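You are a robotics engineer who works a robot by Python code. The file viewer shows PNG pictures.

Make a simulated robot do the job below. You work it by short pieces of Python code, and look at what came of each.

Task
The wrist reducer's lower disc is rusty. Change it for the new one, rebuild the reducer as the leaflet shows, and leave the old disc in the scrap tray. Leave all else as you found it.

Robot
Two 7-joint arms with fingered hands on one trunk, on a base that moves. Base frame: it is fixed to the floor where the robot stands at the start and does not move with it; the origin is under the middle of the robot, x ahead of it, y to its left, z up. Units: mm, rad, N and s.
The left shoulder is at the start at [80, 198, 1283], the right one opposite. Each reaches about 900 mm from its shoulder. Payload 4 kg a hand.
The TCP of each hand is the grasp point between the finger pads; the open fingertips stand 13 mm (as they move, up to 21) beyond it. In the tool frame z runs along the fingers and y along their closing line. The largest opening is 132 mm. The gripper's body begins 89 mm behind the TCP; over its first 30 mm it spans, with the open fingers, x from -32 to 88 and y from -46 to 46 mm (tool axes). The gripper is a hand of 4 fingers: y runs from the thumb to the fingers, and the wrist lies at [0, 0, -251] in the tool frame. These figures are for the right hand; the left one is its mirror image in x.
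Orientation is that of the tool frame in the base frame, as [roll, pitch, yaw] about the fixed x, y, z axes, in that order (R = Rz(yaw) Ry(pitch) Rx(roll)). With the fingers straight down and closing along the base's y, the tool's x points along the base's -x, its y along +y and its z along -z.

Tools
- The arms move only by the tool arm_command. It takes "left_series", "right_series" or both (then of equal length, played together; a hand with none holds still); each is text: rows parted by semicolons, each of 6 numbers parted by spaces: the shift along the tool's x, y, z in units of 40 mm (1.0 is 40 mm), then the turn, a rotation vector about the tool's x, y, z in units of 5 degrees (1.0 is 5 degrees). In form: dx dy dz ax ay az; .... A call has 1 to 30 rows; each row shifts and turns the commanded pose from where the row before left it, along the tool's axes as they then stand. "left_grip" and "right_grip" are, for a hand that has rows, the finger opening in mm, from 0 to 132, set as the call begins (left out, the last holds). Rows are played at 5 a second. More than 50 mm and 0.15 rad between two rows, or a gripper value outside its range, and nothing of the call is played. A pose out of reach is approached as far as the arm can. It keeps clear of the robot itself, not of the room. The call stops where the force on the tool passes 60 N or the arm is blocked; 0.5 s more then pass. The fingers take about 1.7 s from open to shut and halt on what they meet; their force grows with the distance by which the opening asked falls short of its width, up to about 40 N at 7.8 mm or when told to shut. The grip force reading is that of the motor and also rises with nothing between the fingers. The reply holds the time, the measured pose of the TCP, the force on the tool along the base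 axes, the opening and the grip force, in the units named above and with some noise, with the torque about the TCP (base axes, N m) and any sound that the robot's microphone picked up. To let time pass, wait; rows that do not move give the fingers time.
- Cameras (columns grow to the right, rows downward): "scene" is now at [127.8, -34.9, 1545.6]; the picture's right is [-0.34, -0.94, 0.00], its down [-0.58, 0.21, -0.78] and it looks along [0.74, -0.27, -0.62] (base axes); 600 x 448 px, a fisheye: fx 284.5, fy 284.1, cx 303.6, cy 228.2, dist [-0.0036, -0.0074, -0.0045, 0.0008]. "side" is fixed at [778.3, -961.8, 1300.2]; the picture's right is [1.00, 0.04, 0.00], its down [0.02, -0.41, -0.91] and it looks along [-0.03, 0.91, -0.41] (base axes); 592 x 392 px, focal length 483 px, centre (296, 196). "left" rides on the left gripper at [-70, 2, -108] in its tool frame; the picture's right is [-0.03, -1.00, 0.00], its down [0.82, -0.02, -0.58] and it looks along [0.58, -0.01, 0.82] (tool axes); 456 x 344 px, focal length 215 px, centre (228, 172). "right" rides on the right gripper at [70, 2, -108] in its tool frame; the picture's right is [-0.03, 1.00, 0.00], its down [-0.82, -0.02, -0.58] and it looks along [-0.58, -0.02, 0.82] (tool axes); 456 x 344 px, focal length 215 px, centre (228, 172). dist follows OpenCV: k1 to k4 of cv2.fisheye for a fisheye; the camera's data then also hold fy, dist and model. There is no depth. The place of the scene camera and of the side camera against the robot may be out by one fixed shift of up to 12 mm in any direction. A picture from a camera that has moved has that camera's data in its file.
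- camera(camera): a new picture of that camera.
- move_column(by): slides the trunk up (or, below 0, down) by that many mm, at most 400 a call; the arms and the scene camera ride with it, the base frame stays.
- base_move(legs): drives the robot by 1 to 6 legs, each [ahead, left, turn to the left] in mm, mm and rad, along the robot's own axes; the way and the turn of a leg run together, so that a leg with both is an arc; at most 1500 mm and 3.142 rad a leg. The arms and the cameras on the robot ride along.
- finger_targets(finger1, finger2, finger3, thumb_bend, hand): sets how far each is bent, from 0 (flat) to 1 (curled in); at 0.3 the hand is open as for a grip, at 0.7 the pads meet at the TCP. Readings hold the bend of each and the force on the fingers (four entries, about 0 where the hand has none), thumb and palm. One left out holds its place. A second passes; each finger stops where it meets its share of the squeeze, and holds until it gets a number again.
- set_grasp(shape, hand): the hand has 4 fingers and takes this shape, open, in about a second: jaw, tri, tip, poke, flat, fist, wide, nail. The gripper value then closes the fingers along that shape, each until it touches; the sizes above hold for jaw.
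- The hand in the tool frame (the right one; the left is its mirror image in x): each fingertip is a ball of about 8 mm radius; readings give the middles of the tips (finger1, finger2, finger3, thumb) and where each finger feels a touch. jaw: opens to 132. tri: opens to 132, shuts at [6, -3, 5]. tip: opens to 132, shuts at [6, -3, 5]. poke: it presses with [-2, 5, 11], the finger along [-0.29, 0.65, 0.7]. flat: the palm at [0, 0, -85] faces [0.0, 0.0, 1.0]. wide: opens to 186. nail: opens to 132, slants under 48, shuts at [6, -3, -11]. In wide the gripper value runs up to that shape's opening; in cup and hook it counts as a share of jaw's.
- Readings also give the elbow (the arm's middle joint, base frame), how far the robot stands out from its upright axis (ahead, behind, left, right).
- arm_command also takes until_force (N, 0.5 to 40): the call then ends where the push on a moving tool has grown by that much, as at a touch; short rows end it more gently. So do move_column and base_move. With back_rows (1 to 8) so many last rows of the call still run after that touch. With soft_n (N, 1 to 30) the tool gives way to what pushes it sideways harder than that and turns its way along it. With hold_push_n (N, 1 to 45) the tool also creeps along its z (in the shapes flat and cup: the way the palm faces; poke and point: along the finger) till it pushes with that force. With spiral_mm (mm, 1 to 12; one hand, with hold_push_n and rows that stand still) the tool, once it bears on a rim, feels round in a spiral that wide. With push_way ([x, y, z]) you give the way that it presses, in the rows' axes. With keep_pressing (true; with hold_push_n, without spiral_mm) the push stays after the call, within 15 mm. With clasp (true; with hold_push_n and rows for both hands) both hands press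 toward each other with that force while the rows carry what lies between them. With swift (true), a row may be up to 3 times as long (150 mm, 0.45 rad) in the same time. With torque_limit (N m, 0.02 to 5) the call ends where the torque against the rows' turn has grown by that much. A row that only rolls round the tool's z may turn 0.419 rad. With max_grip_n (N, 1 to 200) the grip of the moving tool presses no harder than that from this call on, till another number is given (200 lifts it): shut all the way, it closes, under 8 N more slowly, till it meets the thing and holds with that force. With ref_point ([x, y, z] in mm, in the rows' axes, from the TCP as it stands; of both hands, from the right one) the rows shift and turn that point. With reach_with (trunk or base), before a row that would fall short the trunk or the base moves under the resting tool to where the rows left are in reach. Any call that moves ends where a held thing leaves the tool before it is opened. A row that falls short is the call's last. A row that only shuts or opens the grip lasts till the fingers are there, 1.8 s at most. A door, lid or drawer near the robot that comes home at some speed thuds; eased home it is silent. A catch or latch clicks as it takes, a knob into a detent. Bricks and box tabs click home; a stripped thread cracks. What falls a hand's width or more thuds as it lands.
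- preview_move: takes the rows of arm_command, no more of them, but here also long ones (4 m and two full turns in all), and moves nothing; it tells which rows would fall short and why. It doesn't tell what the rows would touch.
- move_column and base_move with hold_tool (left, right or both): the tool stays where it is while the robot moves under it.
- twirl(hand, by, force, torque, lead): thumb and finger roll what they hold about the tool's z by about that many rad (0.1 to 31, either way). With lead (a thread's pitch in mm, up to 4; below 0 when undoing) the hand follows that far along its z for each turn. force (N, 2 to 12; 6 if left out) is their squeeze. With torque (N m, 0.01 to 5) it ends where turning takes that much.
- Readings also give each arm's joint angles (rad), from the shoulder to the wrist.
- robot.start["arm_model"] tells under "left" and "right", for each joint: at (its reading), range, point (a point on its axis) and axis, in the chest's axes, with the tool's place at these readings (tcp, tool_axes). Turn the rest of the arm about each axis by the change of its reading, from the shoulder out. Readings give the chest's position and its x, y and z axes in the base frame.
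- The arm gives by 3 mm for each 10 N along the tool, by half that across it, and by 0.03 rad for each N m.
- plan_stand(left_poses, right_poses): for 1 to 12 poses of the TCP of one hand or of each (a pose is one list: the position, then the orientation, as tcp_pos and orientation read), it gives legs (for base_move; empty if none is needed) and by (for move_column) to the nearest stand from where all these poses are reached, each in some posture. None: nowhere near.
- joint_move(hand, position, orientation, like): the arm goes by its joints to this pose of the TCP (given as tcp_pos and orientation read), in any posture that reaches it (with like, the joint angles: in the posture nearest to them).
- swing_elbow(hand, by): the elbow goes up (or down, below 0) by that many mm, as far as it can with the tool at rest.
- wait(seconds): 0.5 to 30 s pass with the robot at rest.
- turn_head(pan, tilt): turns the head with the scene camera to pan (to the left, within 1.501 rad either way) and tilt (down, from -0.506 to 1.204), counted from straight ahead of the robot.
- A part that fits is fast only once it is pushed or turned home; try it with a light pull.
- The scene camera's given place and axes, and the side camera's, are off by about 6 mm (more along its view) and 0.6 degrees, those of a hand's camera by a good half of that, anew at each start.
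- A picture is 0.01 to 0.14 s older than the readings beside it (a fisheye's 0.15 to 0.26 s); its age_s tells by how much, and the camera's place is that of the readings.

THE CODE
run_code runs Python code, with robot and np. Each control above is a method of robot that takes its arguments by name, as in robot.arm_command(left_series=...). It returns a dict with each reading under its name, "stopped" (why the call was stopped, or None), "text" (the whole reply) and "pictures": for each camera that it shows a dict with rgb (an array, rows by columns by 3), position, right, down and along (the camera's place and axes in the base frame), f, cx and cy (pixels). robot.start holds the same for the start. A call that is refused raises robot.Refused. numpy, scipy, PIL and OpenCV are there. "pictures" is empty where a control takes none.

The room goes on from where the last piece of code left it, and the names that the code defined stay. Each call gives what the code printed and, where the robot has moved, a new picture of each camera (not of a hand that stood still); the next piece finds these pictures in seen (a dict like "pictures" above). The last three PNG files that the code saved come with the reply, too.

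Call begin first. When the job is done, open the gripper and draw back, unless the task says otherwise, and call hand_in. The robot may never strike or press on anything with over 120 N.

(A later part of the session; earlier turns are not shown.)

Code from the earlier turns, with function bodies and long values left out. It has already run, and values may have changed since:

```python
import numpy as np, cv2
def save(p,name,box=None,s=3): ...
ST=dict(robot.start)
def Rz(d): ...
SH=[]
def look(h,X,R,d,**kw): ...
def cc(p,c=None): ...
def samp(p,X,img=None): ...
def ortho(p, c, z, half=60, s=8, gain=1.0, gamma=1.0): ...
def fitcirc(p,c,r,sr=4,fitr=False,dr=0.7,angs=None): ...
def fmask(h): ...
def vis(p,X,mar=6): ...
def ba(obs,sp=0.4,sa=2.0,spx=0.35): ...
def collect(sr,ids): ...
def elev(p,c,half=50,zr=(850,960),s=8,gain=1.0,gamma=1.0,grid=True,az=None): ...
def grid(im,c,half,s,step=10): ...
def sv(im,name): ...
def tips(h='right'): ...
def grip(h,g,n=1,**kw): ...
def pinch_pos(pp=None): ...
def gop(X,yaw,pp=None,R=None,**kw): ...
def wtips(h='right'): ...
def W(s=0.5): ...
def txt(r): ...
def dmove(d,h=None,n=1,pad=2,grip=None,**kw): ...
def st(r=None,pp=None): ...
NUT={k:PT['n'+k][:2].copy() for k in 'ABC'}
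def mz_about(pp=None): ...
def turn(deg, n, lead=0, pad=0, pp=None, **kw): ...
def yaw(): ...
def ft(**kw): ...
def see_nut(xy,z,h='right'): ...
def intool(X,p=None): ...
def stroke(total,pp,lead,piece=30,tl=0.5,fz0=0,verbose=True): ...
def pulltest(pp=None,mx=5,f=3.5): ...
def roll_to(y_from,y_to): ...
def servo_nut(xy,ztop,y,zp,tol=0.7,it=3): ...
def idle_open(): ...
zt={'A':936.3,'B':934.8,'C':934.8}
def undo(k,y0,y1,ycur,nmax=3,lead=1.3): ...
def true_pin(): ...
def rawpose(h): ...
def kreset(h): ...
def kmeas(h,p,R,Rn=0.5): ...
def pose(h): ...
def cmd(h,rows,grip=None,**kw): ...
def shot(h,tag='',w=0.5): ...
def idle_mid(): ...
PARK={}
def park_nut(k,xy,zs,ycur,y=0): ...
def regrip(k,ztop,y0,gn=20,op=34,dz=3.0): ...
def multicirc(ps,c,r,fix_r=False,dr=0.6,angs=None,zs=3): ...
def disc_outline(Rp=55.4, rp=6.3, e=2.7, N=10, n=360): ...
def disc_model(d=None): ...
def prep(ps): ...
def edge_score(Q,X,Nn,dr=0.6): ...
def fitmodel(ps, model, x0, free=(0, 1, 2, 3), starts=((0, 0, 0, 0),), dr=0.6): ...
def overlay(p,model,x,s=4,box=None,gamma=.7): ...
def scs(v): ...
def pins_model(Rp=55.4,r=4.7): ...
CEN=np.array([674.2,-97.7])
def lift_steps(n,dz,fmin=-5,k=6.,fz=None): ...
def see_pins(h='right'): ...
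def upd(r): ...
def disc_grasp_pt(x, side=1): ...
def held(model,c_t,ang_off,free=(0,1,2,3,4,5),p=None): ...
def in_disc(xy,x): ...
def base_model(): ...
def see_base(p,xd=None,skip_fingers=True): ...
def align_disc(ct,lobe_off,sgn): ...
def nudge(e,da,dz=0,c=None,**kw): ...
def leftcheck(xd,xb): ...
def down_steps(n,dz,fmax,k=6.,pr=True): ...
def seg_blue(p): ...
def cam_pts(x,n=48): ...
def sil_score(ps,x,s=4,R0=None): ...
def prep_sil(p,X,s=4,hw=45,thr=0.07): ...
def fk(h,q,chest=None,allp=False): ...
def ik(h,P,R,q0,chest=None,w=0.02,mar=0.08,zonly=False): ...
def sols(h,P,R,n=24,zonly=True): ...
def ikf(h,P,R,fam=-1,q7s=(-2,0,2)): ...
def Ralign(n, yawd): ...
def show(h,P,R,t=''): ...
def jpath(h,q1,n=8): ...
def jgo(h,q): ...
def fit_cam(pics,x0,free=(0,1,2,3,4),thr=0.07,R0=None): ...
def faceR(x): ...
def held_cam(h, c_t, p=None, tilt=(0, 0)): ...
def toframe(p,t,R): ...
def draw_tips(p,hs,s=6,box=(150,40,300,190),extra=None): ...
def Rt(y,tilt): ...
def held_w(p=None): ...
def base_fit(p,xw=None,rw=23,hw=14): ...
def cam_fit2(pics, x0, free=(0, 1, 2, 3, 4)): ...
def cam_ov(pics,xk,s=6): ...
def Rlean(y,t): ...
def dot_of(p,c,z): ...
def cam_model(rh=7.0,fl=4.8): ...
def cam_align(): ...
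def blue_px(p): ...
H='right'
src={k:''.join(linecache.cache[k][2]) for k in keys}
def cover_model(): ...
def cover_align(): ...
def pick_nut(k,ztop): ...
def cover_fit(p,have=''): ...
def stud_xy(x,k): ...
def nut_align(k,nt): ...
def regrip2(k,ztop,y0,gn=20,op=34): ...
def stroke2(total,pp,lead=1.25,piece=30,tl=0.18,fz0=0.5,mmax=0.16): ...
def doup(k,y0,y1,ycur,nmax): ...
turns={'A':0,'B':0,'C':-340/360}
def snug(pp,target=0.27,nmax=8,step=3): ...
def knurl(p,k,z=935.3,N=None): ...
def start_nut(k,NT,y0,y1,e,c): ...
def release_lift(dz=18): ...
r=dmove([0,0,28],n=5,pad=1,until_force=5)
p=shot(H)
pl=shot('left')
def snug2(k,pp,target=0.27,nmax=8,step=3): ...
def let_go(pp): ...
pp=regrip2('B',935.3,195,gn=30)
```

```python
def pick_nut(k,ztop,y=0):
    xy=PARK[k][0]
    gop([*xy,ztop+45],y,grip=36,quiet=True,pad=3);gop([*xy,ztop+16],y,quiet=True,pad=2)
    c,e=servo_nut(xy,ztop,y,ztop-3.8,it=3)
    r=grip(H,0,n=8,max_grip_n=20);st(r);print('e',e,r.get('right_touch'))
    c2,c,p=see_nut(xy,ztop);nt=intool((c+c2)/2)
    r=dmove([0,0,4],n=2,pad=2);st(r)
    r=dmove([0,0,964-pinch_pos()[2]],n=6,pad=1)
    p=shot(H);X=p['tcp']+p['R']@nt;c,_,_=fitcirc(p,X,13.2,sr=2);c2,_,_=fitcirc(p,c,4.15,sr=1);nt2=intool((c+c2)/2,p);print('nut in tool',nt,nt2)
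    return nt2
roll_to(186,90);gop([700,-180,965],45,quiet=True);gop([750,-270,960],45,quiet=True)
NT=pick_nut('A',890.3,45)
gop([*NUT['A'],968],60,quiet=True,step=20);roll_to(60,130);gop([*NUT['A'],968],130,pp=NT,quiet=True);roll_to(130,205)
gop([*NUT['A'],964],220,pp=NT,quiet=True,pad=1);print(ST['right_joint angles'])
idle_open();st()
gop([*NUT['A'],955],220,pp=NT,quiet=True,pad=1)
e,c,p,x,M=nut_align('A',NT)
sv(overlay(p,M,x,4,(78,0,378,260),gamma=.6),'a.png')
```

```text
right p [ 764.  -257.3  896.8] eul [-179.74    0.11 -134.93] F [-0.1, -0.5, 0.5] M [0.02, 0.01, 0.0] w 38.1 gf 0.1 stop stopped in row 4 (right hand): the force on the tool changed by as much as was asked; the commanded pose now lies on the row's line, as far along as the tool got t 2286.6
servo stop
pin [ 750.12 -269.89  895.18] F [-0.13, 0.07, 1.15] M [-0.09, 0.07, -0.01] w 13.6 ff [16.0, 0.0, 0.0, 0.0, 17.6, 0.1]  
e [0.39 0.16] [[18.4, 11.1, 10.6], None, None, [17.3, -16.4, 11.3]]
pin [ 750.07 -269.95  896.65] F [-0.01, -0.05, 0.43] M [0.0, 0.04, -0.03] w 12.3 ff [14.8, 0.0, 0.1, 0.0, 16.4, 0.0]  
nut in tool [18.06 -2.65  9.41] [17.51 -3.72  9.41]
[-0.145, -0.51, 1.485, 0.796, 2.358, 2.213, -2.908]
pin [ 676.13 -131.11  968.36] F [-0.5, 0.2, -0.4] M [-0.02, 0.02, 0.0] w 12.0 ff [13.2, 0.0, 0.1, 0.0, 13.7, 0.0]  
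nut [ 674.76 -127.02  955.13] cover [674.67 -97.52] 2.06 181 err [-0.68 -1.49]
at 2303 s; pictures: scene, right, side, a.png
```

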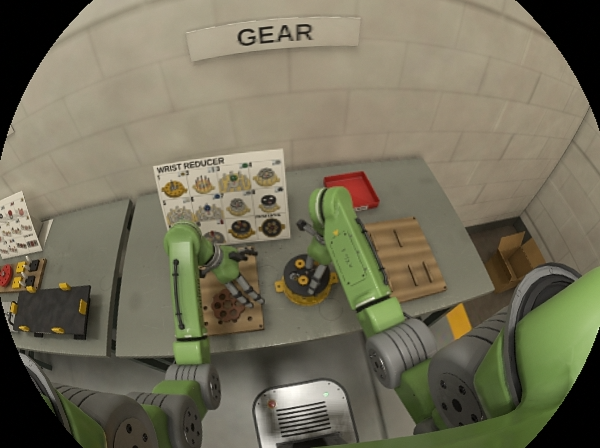

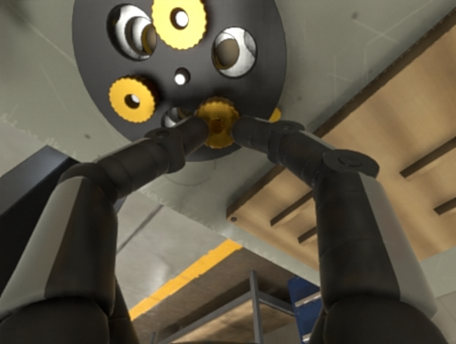

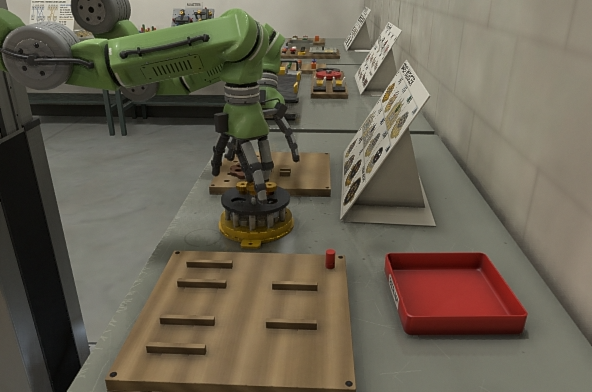

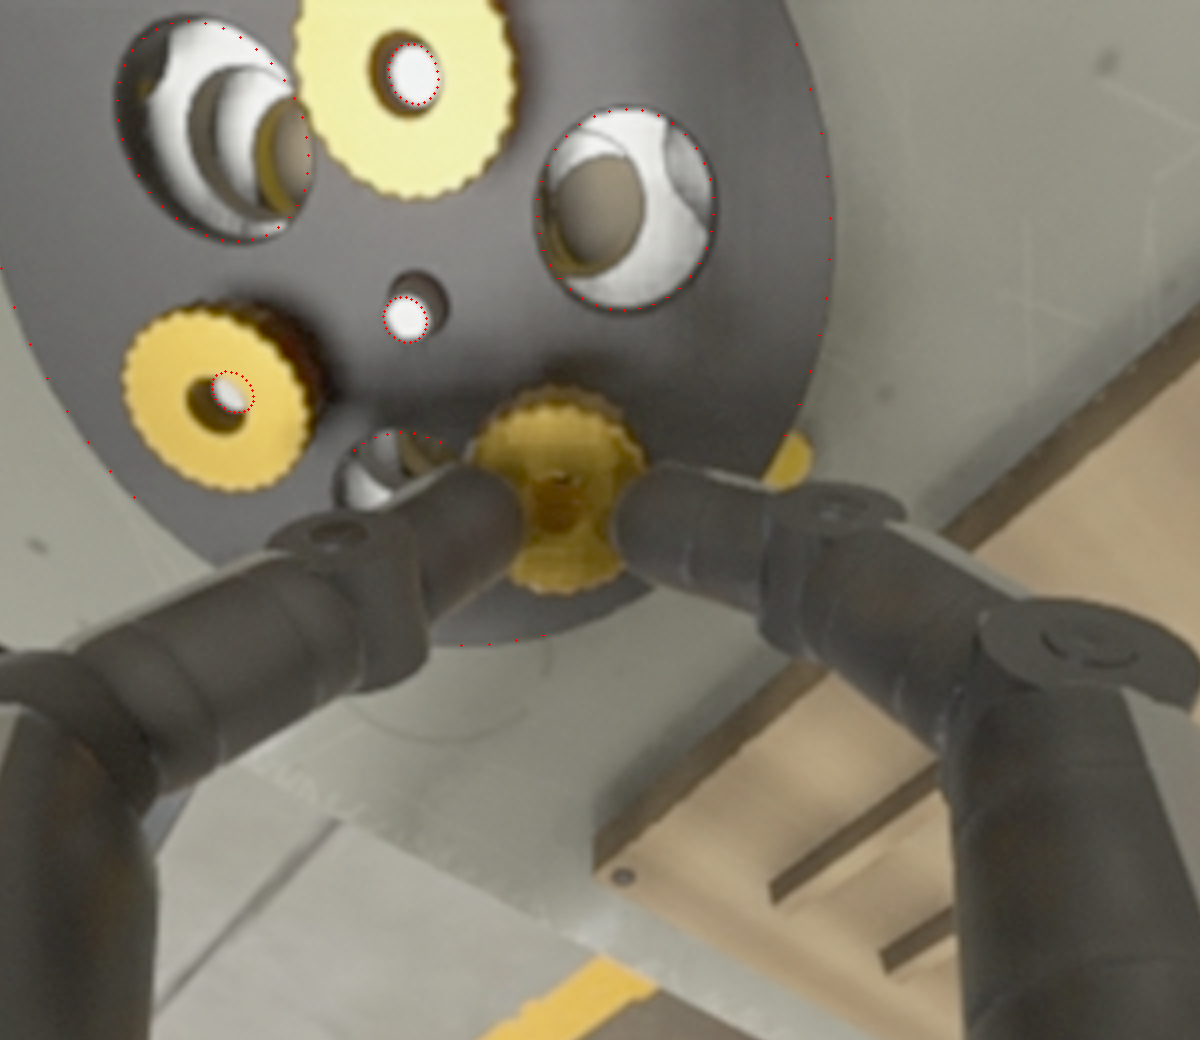

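```python
r=dmove([e[0],e[1],-(c[2]-951)],n=3,pad=1,until_force=2)
pl=shot('left',w=0);e,c,p,x,M=nut_align('A',NT);st()
sv(elev(pl,NUT['A'],40,(900,985),s=9,gamma=.7),'b.png');save(p,'a.png',(128,30,328,210),4)
print(tips(),ST.get('right_touch'))
```

```text
nut [ 674.67 -129.25  950.68] cover [673.83 -96.88] 2.1 183 err [-1.44  1.38]
pin [ 675.95 -132.06  955.09] F [0.4, -0.3, -0.9] M [-0.01, 0.05, 0.04] w 12.0 ff [13.2, 0.0, 0.1, 0.0, 13.7, 0.0]  
[[ 18.3  12.    2.2]
 [-17.8  80.2   2.1]
 [-17.5 -79.6   3.4]
 [ 19.  -14.8   4.6]] [[19.8, 9.9, 10.6], None, None, [18.4, -16.9, 11.9]]
at 2304 s; pictures: scene, right, side, b.png, a.png
```

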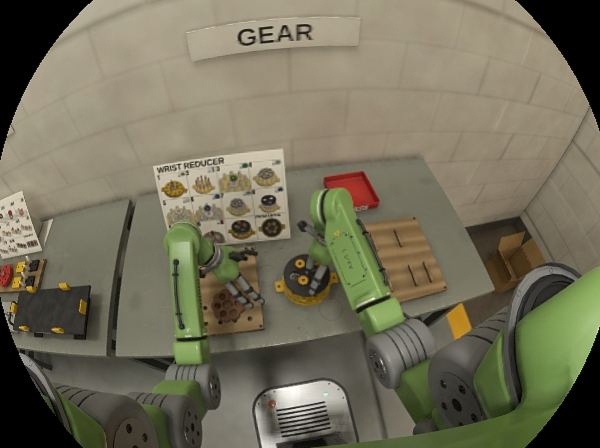

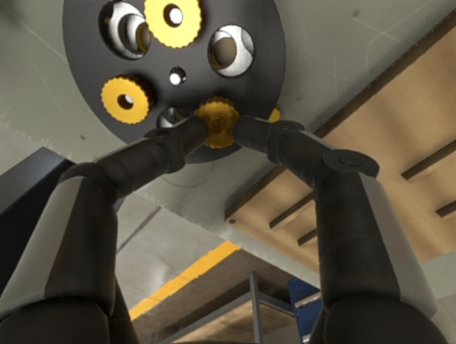

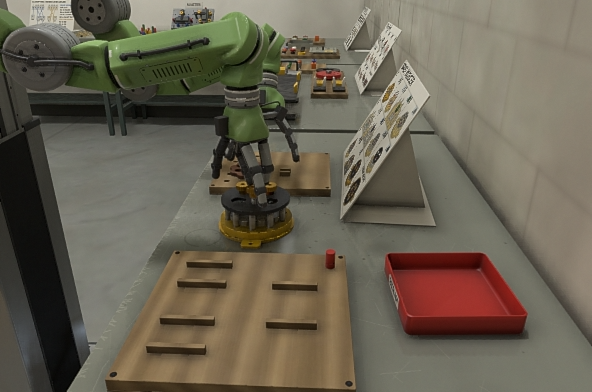

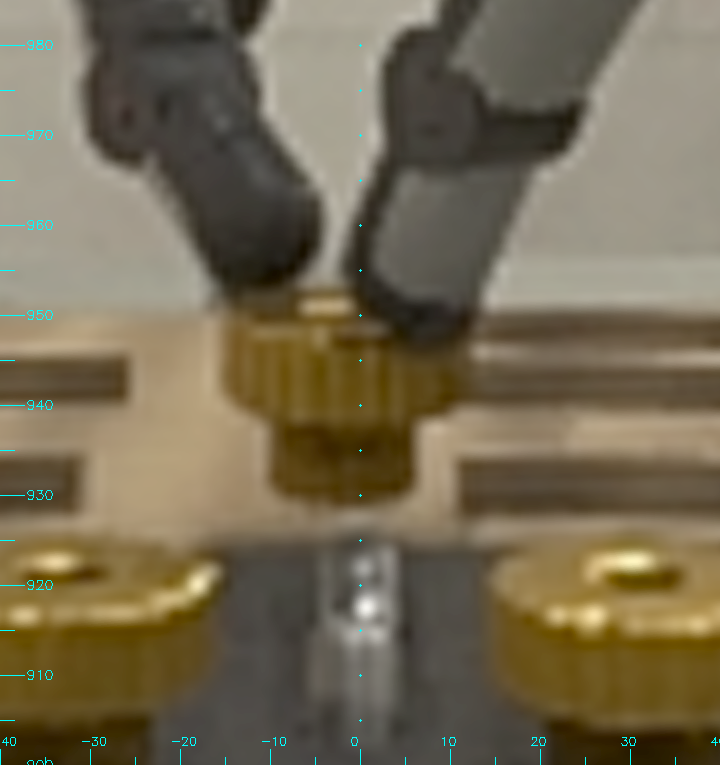

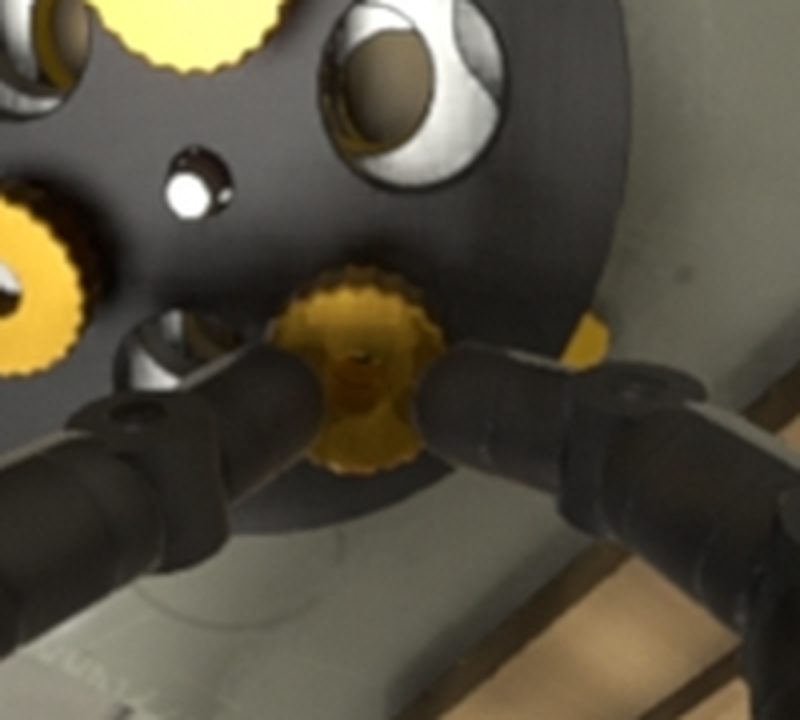

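```python
r=dmove([-1.6,1.1,-1],pad=1)
pl=shot('left',w=0);e,c,p,x,M=nut_align('A',NT);im1=elev(pl,NUT['A'],30,(900,975),s=9,gamma=.7)
if np.abs(e).max()>0.6: r=dmove([e[0]*.7,e[1]*.7,0],pad=1)
r=down_steps(14,0.9,0.9,k=5.)
pl=shot('left',w=0);sv(np.hstack([im1,elev(pl,NUT['A'],30,(900,975),s=9,gamma=.7)]),'b.png')
```

```text
nut [ 672.9  -128.3   949.61] cover [674.17 -96.9 ] 2.1 180 err [0.67 0.41]
pin [ 674.82 -130.82  953.02] F [0.2, 0.29, -0.59] M [0.04, 0.03, 0.02] w 12.0 ff [13.2, 0.0, 0.0, 0.1, 13.6, 0.1]  
pin [ 674.82 -130.82  952.12] F [-0.2, 0.16, -0.64] M [-0.01, 0.01, -0.02] w 12.0 ff [13.2, 0.0, 0.0, 0.0, 13.7, 0.1]  
pin [ 674.76 -130.81  951.14] F [0.13, -0.23, -0.33] M [0.01, -0.01, 0.01] w 12.0 ff [13.2, 0.0, 0.0, 0.0, 13.7, 0.0]  
pin [ 674.79 -130.82  950.26] F [-0.08, 0.17, -0.63] M [0.0, -0.01, 0.02] w 12.0 ff [13.3, 0.2, 0.1, 0.1, 13.7, 0.0]  
pin [ 674.97 -130.83  949.37] F [-0.3, 0.08, -0.12] M [0.0, -0.03, -0.01] w 12.0 ff [13.3, 0.0, 0.0, 0.1, 13.7, 0.0]  
pin [ 674.93 -130.65  948.55] F [-0.25, -0.03, -0.64] M [0.0, 0.0, 0.01] w 12.0 ff [13.2, 0.0, 0.1, 0.0, 13.6, 0.0]  
pin [ 674.85 -130.65  947.48] F [0.06, -0.33, -0.19] M [0.01, 0.0, -0.04] w 12.0 ff [13.3, 0.0, 0.0, 0.0, 13.6, 0.0]  
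pin [ 675.08 -130.69  946.43] F [-0.06, -0.02, -0.38] M [-0.03, 0.03, -0.01] w 12.0 ff [13.2, 0.0, 0.0, 0.0, 13.6, 0.1]  
pin [ 675.04 -130.67  945.52] F [-0.14, 0.13, -0.36] M [-0.01, 0.03, 0.05] w 12.0 ff [13.3, 0.1, 0.0, 0.0, 13.6, 0.0]  
pin [ 674.94 -130.76  944.71] F [-0.35, 1.12, -1.22] M [0.0, 0.03, 0.01] w 12.1 ff [12.3, 0.0, 0.1, 0.0, 14.0, 0.0]  
pin [ 674.94 -130.54  943.81] F [-0.33, -0.36, 0.75] M [0.06, 0.02, 0.03] w 12.1 ff [13.2, 0.0, 0.0, 0.0, 14.2, 0.0]  
pin [ 674.94 -130.54  942.91] F [-1.04, -0.58, 3.51] M [0.07, -0.01, -0.02] w 12.1 ff [13.6, 0.0, 0.1, 0.0, 14.7, 0.1]
at 2315 s; pictures: scene, right, side, b.png
```

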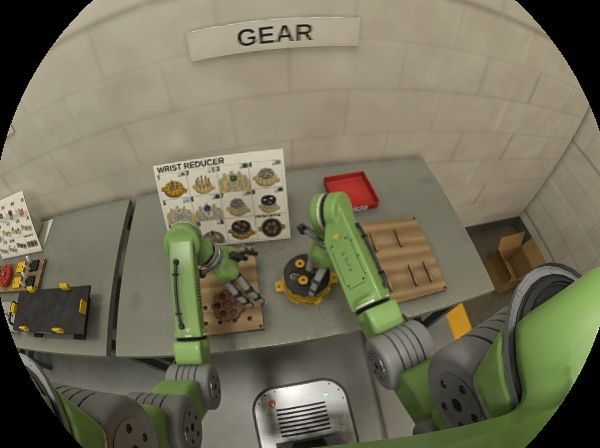

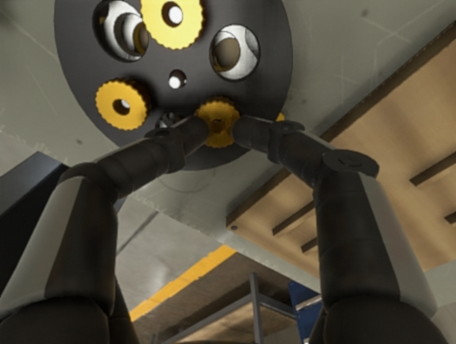

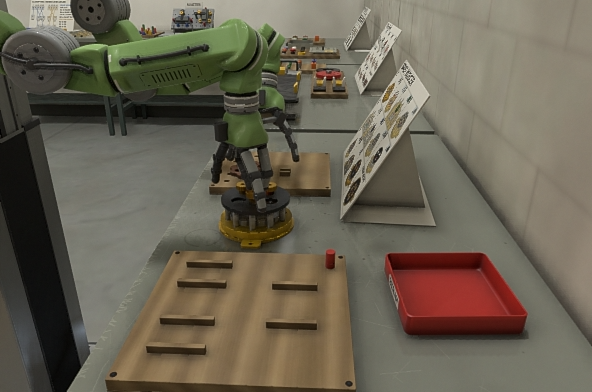

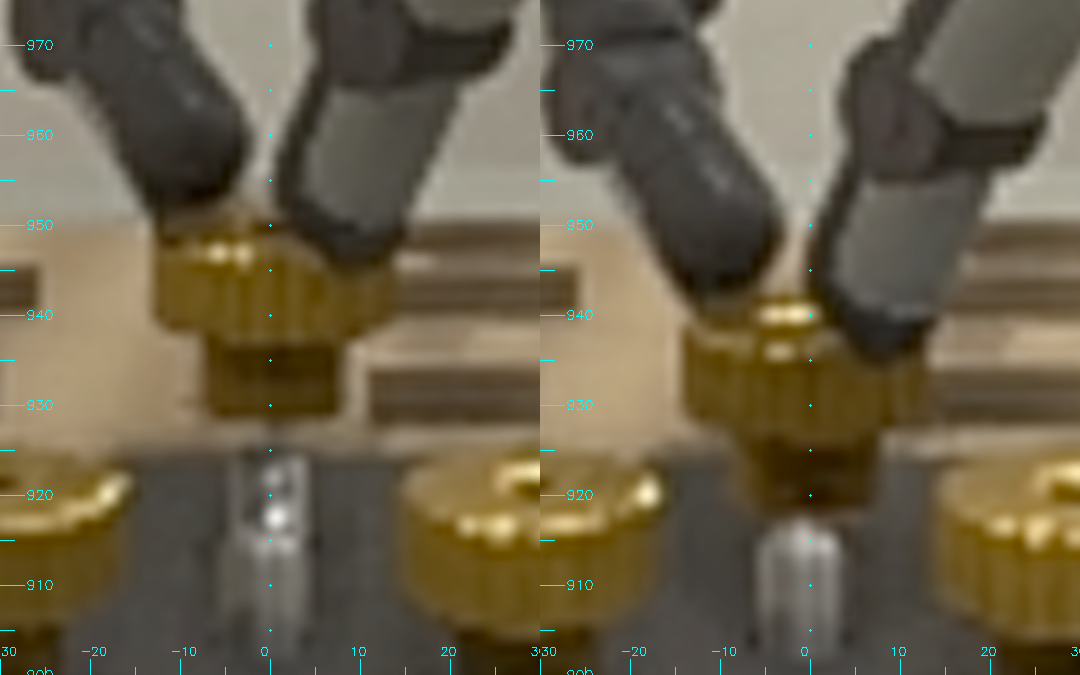

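```python
r=dmove([0,0,0.6],pad=1)
r=ft(finger1=0.598,thumb_bend=0.593);r=W();st(r)
r=dmove([0,0,12],n=2,pad=0)
zt['A']=939.3
pp=regrip2('A',zt['A'],220);assert pinch_pos()[2]<936.8
idle_open()
r=dmove([0,0,-0.5]);st(r)
done,why,lg=stroke2(-340,pp,fz0=1.0,tl=0.2);print('turned',round(done),'Mz',lg[:,3].round(2),'Fz',lg[:,2].round(1),'z',lg[:,1].round(1),why)
turns['A']=done/360;ycur=220+done;zt['A']+=1.25*done/360
print(pulltest())
pl=shot('left');sv(elev(pl,NUT['A'],40,(900,975),s=8,gamma=.7),'b.png')
```

```text
pin [ 674.94 -130.54  943.51] F [-0.01, -0.12, -0.16] M [0.0, 0.01, 0.02] w 36.4 ff [0.0, 0.0, 0.1, 0.0, 0.0, 0.0]  
regrip e [-0.17 -0.48] pp [17.38 -0.27  5.  ] z 935.2 ff [17.5, 0.0, 0.0, 0.0, 17.8, 0.0] F [-0.12, -0.35, -0.09]
pin [ 673.62 -127.8   934.73] F [0.07, 0.06, 0.02] M [-0.03, 0.04, -0.02] w 22.2 ff [17.7, 0.0, 0.0, 0.0, 17.7, 0.1]  
turned -340 Mz [ 0.1   0.04  0.05  0.05  0.03  0.06  0.    0.04  0.   -0.    0.04  0.05] Fz [0.2 0.4 0.7 0.2 1.2 0.6 0.1 0.  0.5 1.4 1.9 1.8] z [934.8 934.4 933.3 933.5 934.1 933.3 933.6 934.1 933.3 933.2 934.2 933.9] 
held at 5.0 [0.03, 1.15, -6.36]
True
at 2350 s; pictures: scene, right, side, b.png
```

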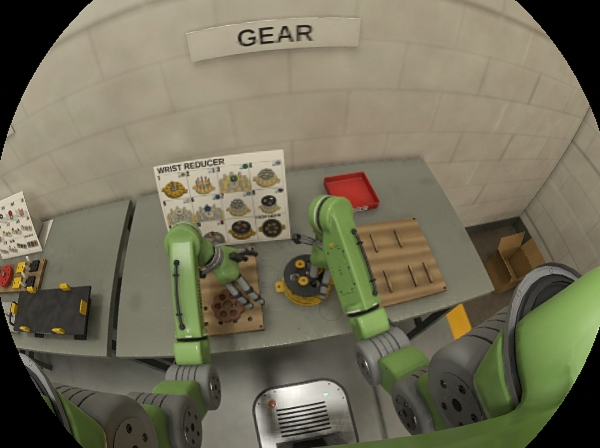

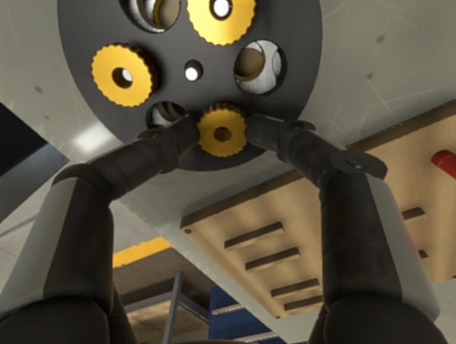

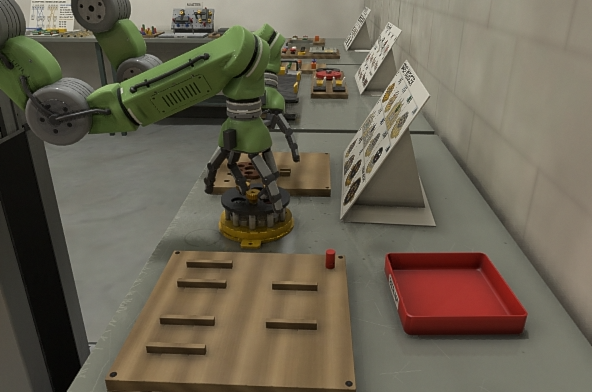

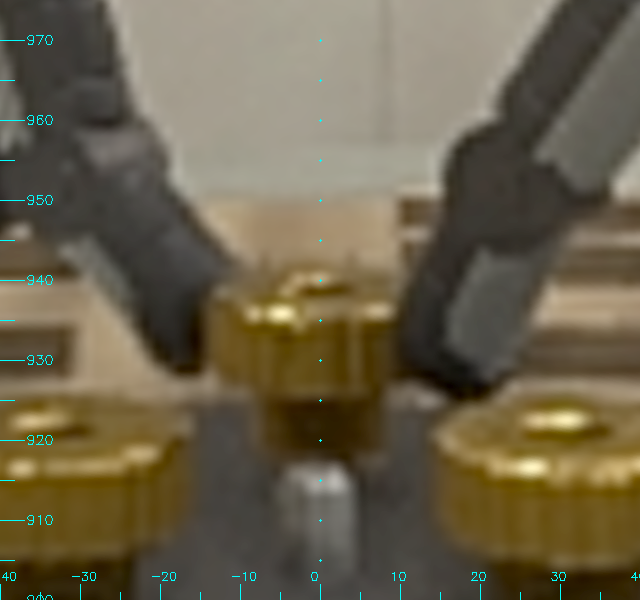

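```python
def regrip2(k,ztop,y0,gn=20,op=34):
    gop([*NUT[k],ztop+16],y0,grip=op,quiet=True,pad=3)
    for i in range(4):
        if abs(ST[H+'_width']-op)<3 and np.abs(np.abs(tips()[:,1])-op/2-7).max()<4: break
        grip(H,op,n=4)
    zp=max(ztop-3.8,932.2);c,e=servo_nut(NUT[k],ztop,y0,zp,it=3)
    assert abs(pinch_pos()[2]-zp)<2 and np.abs(e).max()<1.5,(pinch_pos(),e)
    r=grip(H,0,n=8,max_grip_n=gn)
    c2,c,p=see_nut(NUT[k],ztop);pp=intool((c+c2)/2);pp[2]=5
    print('regrip e',e,'pp',pp,'z',pinch_pos()[2].round(1),'ff',ST[H+'_finger forces'],'F',r.get(H+'_mean force'))
    return pp
why,ycur,pp=doup('A',220,-120,ycur,4);print(why,ycur,turns)
r=W();st(r);print(mz_about(pp))
pl=shot('left');sv(elev(pl,NUT['A'],40,(900,975),s=8,gamma=.7),'b.png')
```

```text
regrip e [ 0.87 -1.09] pp [17.96  1.41  5.  ] z 934.0 ff [17.8, 0.0, 0.0, 0.0, 18.9, 0.0] F [-0.08, 0.37, -0.04]
A turned -340 Mz [ 0.03  0.02  0.06  0.05 -0.02  0.06  0.03  0.01 -0.01  0.07  0.05  0.  ] Fz [ 0.3  0.6  0.2  0.  -0.2  0.8  0.2  0.1 -0.3  0.4  0.6  0. ] zt 936.9 
regrip e [-0.42  0.57] pp [17.58 -0.54  5.  ] z 933.3 ff [17.5, 0.0, 0.0, 0.0, 18.7, 0.0] F [-0.06, 0.39, 0.0]
A turned -340 Mz [ 0.01  0.02 -0.01  0.02  0.05  0.04  0.02  0.04  0.03  0.01 -0.01  0.06] Fz [-0.1  0.2 -0.1  0.5  0.4  1.9  0.   0.6 -0.   0.6  1.   2. ] zt 935.8 
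regrip e [-0.33 -0.62] pp [17.03  0.61  5.  ] z 931.8 ff [17.6, 0.0, 0.0, 0.1, 19.1, 0.0] F [-0.42, 0.59, 0.09]
A turned -340 Mz [ 0.02  0.   -0.01  0.01  0.04  0.05  0.03  0.03 -0.04  0.01  0.04  0.04] Fz [-0.1 -0.   0.   0.1 -0.2 -0.3 -0.2  0.1  0.1  0.1  0.7 -0.3] zt 935.3 
regrip e [0.07 1.1 ] pp [18.77 -0.03  5.  ] z 932.1 ff [17.9, 0.0, 0.0, 0.1, 18.3, 0.0] F [0.14, 0.16, 0.15]
A turned -210 Mz [0.01 0.03 0.03 0.05 0.12 0.07 0.25] Fz [ 0.1 -0.2 -0.2  0.3  0.1 -0.   0. ] zt 935.3 torque
torque 10 {'A': np.float64(-4.361111111111111), 'B': np.float64(-4.252468543676242), 'C': np.float64(-4.194444444444444)}
pin [ 676.94 -127.58  932.91] F [8.1, 3.41, -0.06] M [0.03, -0.1, 0.2] w 20.7 ff [19.6, 0.0, 0.0, 0.0, 21.2, 0.0]  
[ 0.01 -0.07  0.24]
at 2481 s; pictures: scene, right, side, b.png
```

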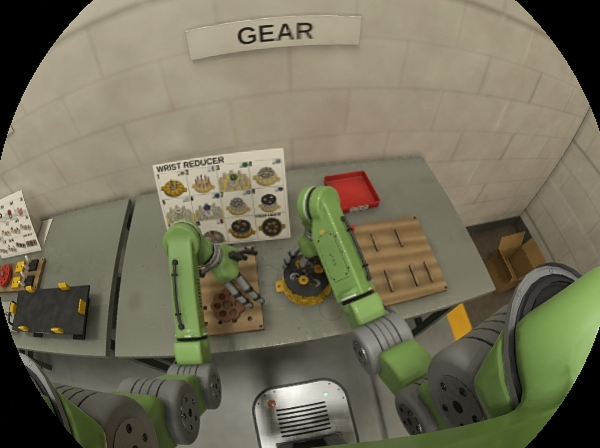

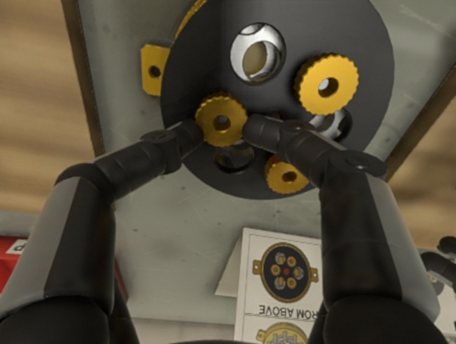

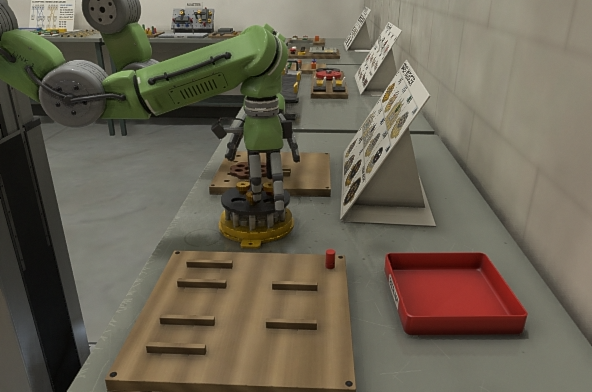

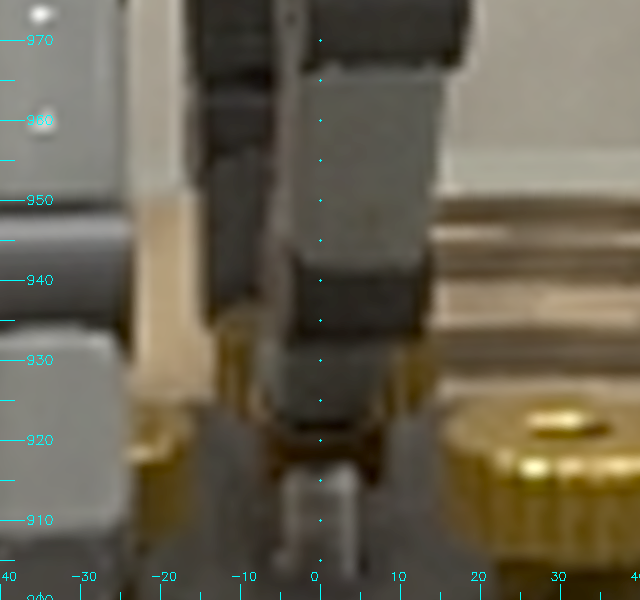

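```python
import inspect
print(sorted(src.keys())[:10], len(src))
import re
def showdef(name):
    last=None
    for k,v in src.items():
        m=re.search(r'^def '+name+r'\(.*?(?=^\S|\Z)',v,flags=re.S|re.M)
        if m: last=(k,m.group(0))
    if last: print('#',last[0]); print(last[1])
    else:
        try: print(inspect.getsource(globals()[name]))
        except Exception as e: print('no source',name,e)
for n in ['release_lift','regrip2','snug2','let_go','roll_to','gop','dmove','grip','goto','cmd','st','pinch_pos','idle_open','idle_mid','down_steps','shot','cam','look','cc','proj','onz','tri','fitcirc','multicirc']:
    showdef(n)
```

```text
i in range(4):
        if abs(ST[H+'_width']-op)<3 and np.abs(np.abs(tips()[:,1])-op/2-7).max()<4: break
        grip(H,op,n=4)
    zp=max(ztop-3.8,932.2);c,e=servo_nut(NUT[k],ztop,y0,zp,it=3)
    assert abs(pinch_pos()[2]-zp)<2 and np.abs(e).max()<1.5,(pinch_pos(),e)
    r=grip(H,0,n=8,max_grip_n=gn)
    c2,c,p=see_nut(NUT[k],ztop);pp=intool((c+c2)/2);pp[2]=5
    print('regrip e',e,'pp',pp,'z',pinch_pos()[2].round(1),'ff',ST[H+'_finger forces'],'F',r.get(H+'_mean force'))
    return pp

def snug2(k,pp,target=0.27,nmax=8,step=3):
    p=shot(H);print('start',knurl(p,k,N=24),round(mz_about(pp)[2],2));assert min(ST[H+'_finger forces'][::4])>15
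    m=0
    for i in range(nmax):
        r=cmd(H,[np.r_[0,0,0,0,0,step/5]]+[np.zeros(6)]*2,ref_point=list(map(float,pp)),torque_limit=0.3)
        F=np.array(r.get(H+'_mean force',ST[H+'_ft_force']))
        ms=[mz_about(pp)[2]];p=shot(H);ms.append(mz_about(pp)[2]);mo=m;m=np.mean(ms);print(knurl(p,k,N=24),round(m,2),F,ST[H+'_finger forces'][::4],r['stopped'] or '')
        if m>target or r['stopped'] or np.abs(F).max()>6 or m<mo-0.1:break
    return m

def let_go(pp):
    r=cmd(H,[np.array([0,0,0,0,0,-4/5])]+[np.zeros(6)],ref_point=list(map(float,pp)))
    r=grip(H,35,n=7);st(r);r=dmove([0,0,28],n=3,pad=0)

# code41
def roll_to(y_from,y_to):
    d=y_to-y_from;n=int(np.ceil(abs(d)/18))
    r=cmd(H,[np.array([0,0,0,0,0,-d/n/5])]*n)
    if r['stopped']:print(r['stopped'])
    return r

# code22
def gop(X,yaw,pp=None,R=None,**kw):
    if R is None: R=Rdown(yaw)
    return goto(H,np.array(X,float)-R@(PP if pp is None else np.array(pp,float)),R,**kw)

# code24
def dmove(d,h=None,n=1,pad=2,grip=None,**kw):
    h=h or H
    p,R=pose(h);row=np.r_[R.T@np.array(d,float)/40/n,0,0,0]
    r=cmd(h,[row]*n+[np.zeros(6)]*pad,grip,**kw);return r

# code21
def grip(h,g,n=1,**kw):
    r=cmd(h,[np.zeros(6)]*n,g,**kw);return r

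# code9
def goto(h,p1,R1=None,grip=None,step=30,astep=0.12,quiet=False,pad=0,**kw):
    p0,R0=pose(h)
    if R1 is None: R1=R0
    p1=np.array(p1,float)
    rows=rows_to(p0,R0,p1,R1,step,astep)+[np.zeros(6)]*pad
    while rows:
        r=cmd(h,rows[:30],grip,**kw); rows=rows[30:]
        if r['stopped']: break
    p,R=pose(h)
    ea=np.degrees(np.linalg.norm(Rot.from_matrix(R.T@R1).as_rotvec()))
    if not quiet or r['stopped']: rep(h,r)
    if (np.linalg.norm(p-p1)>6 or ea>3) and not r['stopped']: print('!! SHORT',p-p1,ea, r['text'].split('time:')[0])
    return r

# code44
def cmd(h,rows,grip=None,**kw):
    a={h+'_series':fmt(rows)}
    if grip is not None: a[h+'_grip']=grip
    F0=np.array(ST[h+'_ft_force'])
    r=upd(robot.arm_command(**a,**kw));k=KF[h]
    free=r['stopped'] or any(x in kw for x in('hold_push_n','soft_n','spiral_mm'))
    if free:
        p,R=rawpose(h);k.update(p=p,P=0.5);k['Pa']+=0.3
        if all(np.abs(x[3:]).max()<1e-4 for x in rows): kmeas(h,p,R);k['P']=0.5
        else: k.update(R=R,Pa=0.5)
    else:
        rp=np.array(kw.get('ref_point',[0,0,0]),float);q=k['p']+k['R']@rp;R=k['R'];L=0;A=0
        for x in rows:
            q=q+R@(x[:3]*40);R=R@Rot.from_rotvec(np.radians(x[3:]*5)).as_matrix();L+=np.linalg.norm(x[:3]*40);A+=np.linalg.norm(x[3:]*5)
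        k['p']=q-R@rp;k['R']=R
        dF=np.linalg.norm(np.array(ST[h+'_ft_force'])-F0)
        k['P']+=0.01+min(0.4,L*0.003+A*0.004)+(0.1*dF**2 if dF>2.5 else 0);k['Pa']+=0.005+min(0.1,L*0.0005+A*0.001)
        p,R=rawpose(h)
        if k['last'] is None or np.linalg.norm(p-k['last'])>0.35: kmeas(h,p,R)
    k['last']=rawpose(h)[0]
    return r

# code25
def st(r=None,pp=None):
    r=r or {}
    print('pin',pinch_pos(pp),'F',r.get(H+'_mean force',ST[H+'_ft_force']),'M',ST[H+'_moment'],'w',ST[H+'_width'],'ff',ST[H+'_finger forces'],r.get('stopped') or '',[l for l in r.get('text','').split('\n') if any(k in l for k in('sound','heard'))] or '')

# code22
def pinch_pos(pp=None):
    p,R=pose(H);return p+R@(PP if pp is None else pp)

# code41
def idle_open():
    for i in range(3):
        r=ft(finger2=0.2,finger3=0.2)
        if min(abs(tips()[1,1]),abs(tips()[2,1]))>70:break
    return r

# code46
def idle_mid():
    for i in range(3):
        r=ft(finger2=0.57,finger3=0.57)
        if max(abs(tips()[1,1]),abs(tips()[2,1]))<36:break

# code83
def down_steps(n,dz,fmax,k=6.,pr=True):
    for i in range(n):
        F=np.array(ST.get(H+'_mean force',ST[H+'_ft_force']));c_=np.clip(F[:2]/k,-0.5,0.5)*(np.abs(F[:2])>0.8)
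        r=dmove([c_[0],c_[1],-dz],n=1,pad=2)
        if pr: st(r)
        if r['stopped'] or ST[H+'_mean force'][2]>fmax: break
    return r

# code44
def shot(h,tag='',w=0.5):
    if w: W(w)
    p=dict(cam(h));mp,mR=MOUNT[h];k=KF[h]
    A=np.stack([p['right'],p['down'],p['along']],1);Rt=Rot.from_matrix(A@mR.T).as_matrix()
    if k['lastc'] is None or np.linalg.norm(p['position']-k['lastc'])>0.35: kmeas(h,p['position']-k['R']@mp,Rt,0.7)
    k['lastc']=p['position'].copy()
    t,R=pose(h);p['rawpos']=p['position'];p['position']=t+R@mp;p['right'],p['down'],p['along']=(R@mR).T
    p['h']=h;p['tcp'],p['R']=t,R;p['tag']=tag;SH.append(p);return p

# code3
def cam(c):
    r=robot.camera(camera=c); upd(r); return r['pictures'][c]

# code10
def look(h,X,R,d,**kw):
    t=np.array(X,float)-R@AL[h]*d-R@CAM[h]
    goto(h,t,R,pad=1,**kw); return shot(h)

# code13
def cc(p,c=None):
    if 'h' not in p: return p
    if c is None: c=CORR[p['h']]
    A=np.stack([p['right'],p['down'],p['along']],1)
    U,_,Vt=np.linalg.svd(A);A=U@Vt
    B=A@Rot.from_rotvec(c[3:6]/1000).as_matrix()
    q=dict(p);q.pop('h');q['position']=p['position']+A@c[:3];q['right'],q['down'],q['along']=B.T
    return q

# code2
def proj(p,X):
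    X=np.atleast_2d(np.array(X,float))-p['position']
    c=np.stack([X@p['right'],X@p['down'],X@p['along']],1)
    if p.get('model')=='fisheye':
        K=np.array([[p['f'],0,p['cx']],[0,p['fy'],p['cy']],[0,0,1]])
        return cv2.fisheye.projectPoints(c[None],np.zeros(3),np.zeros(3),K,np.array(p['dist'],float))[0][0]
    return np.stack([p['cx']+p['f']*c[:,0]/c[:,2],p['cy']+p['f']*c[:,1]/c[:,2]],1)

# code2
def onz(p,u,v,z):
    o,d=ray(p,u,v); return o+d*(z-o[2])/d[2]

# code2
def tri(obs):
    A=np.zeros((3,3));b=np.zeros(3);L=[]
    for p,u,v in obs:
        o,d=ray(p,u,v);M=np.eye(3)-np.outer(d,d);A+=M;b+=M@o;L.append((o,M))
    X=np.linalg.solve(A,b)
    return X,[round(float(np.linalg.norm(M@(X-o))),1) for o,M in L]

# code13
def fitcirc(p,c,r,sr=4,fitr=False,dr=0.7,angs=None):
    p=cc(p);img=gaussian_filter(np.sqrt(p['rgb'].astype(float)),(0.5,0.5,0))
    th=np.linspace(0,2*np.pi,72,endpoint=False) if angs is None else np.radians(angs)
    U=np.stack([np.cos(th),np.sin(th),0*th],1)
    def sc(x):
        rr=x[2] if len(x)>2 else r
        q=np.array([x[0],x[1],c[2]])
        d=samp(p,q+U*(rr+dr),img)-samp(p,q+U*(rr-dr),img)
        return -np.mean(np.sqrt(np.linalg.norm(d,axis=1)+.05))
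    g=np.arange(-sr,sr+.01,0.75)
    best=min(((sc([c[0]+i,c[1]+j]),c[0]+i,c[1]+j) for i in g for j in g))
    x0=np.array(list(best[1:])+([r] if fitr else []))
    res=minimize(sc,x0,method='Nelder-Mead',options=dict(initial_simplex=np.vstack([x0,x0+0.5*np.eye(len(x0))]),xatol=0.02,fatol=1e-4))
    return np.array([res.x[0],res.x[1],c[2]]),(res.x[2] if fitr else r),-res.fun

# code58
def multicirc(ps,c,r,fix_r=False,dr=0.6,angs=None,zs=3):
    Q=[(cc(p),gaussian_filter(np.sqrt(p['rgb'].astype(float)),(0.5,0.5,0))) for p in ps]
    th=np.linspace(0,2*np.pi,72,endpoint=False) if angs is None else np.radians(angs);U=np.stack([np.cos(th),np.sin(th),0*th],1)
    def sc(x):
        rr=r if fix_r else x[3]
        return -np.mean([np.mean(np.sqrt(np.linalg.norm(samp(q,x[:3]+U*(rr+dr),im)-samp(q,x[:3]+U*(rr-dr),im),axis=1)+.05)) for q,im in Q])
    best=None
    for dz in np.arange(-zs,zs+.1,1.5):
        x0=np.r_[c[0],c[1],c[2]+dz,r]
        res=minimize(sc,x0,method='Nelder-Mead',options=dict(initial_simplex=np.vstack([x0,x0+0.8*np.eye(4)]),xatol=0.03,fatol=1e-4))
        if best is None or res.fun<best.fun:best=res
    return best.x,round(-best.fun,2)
at 2481 s; pictures: none, as the robot has not moved
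```

```python
st()
r=release_lift();st(r);print(tips(),yaw())
p=shot('right');save(p,'a.png',(108,40,348,240),4)
pl=shot('left');sv(elev(pl,CEN,60,(890,990)),'b.png')
```

```text
pin [ 676.94 -127.58  932.91] F [8.7, 3.5, 0.3] M [0.02, -0.12, 0.16] w 20.7 ff [19.6, 0.0, 0.0, 0.0, 21.2, 0.1]  
pin [ 675.17 -127.62  949.5 ] F [-0.6, 0.7, 0.7] M [-0.01, -0.02, -0.03] w 35.9 ff [0.0, 0.0, 0.0, 0.0, 0.0, 0.1]  
[[ 17.6  25.5   5.1]
 [-18.1  84.2  -0.2]
 [-18.  -85.4   0.4]
 [ 17.7 -24.8   5.1]] 10.09266091235735
at 2485 s; pictures: scene, right, side, a.png, b.png
```

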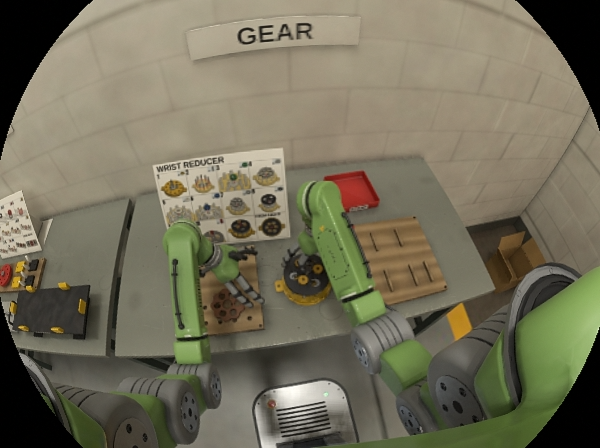

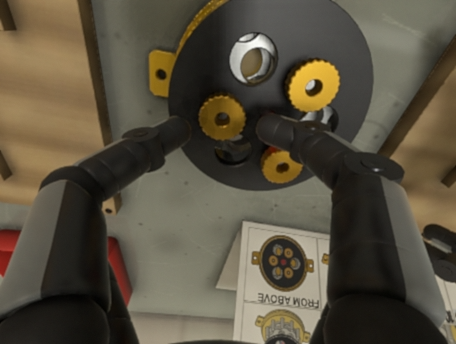

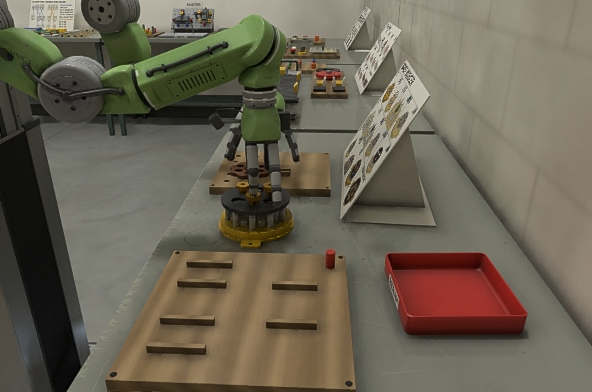

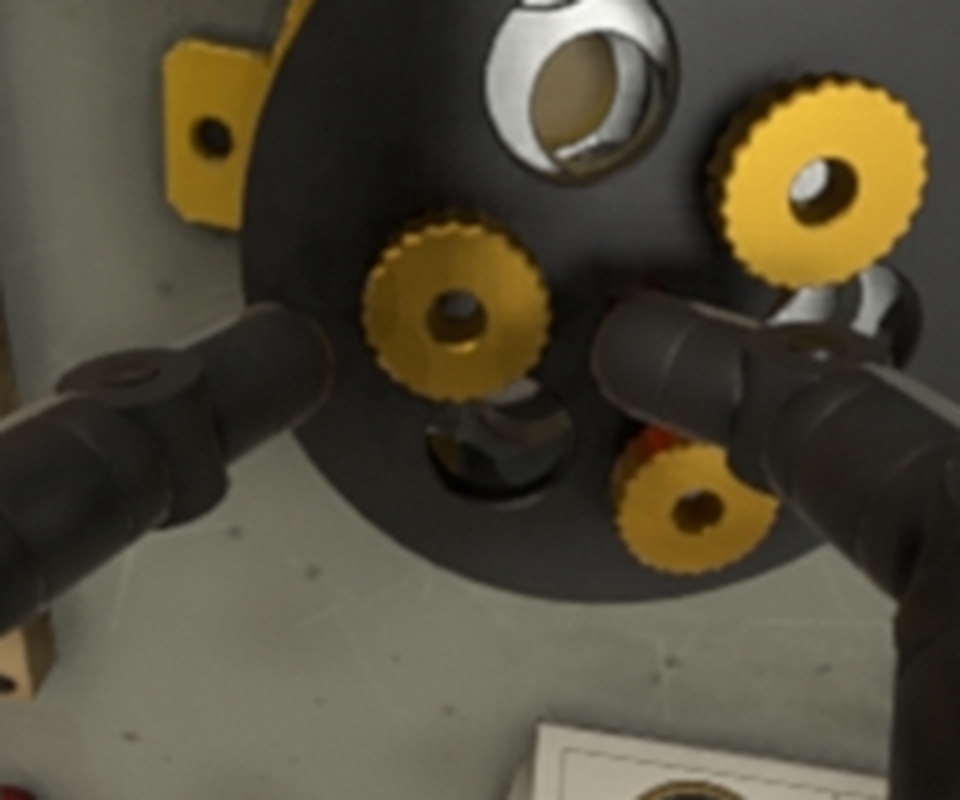

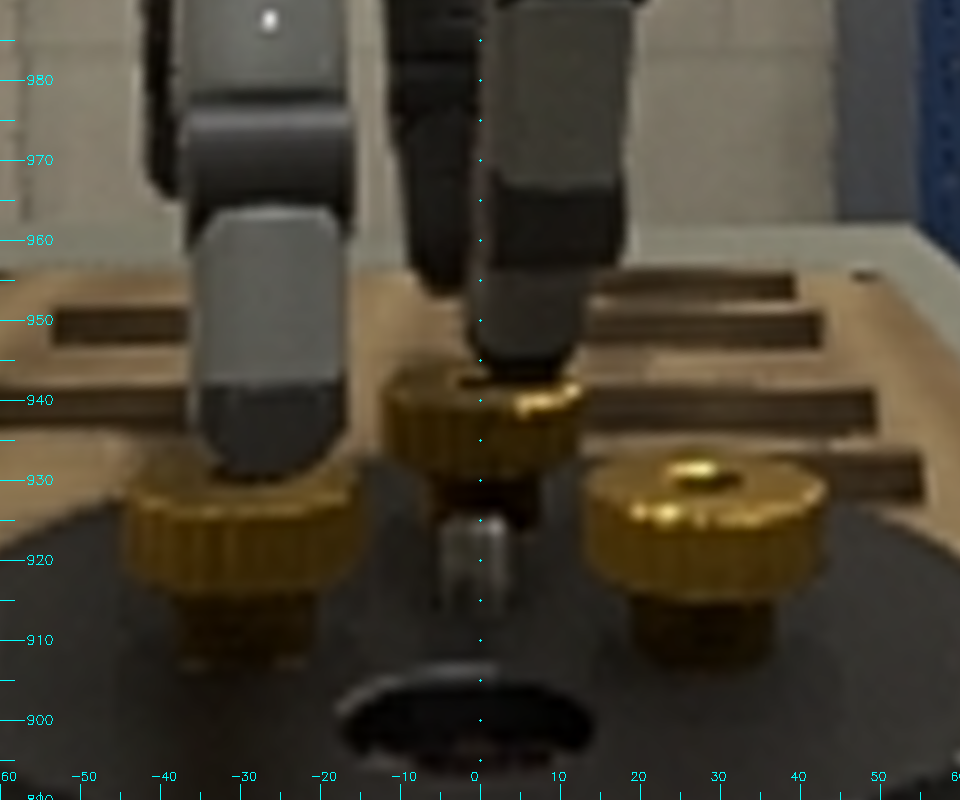

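```python
dmove([0,0,8],n=1,pad=0)
roll_to(10,220);print(yaw(),pinch_pos())
pp=regrip2('A',935.3,220,gn=30);st()
p=SH[-1];save(p,'a.png',(128,60,328,220),5)
```

```text
-139.8576533334388 [ 705.4  -113.08  957.2 ]
regrip e [ 0.3 -0.2] pp [17.41  0.51  5.  ] z 932.0 ff [15.7, 0.1, 0.1, 0.1, 16.2, 0.0] F [0.11, 0.54, 0.3]
pin [ 673.37 -128.1   931.96] F [0.7, 1.3, -1.7] M [0.0, -0.01, 0.01] w 14.8 ff [15.7, 0.1, 0.1, 0.1, 16.2, 0.0]
at 2498 s; pictures: scene, right, side, a.png
```

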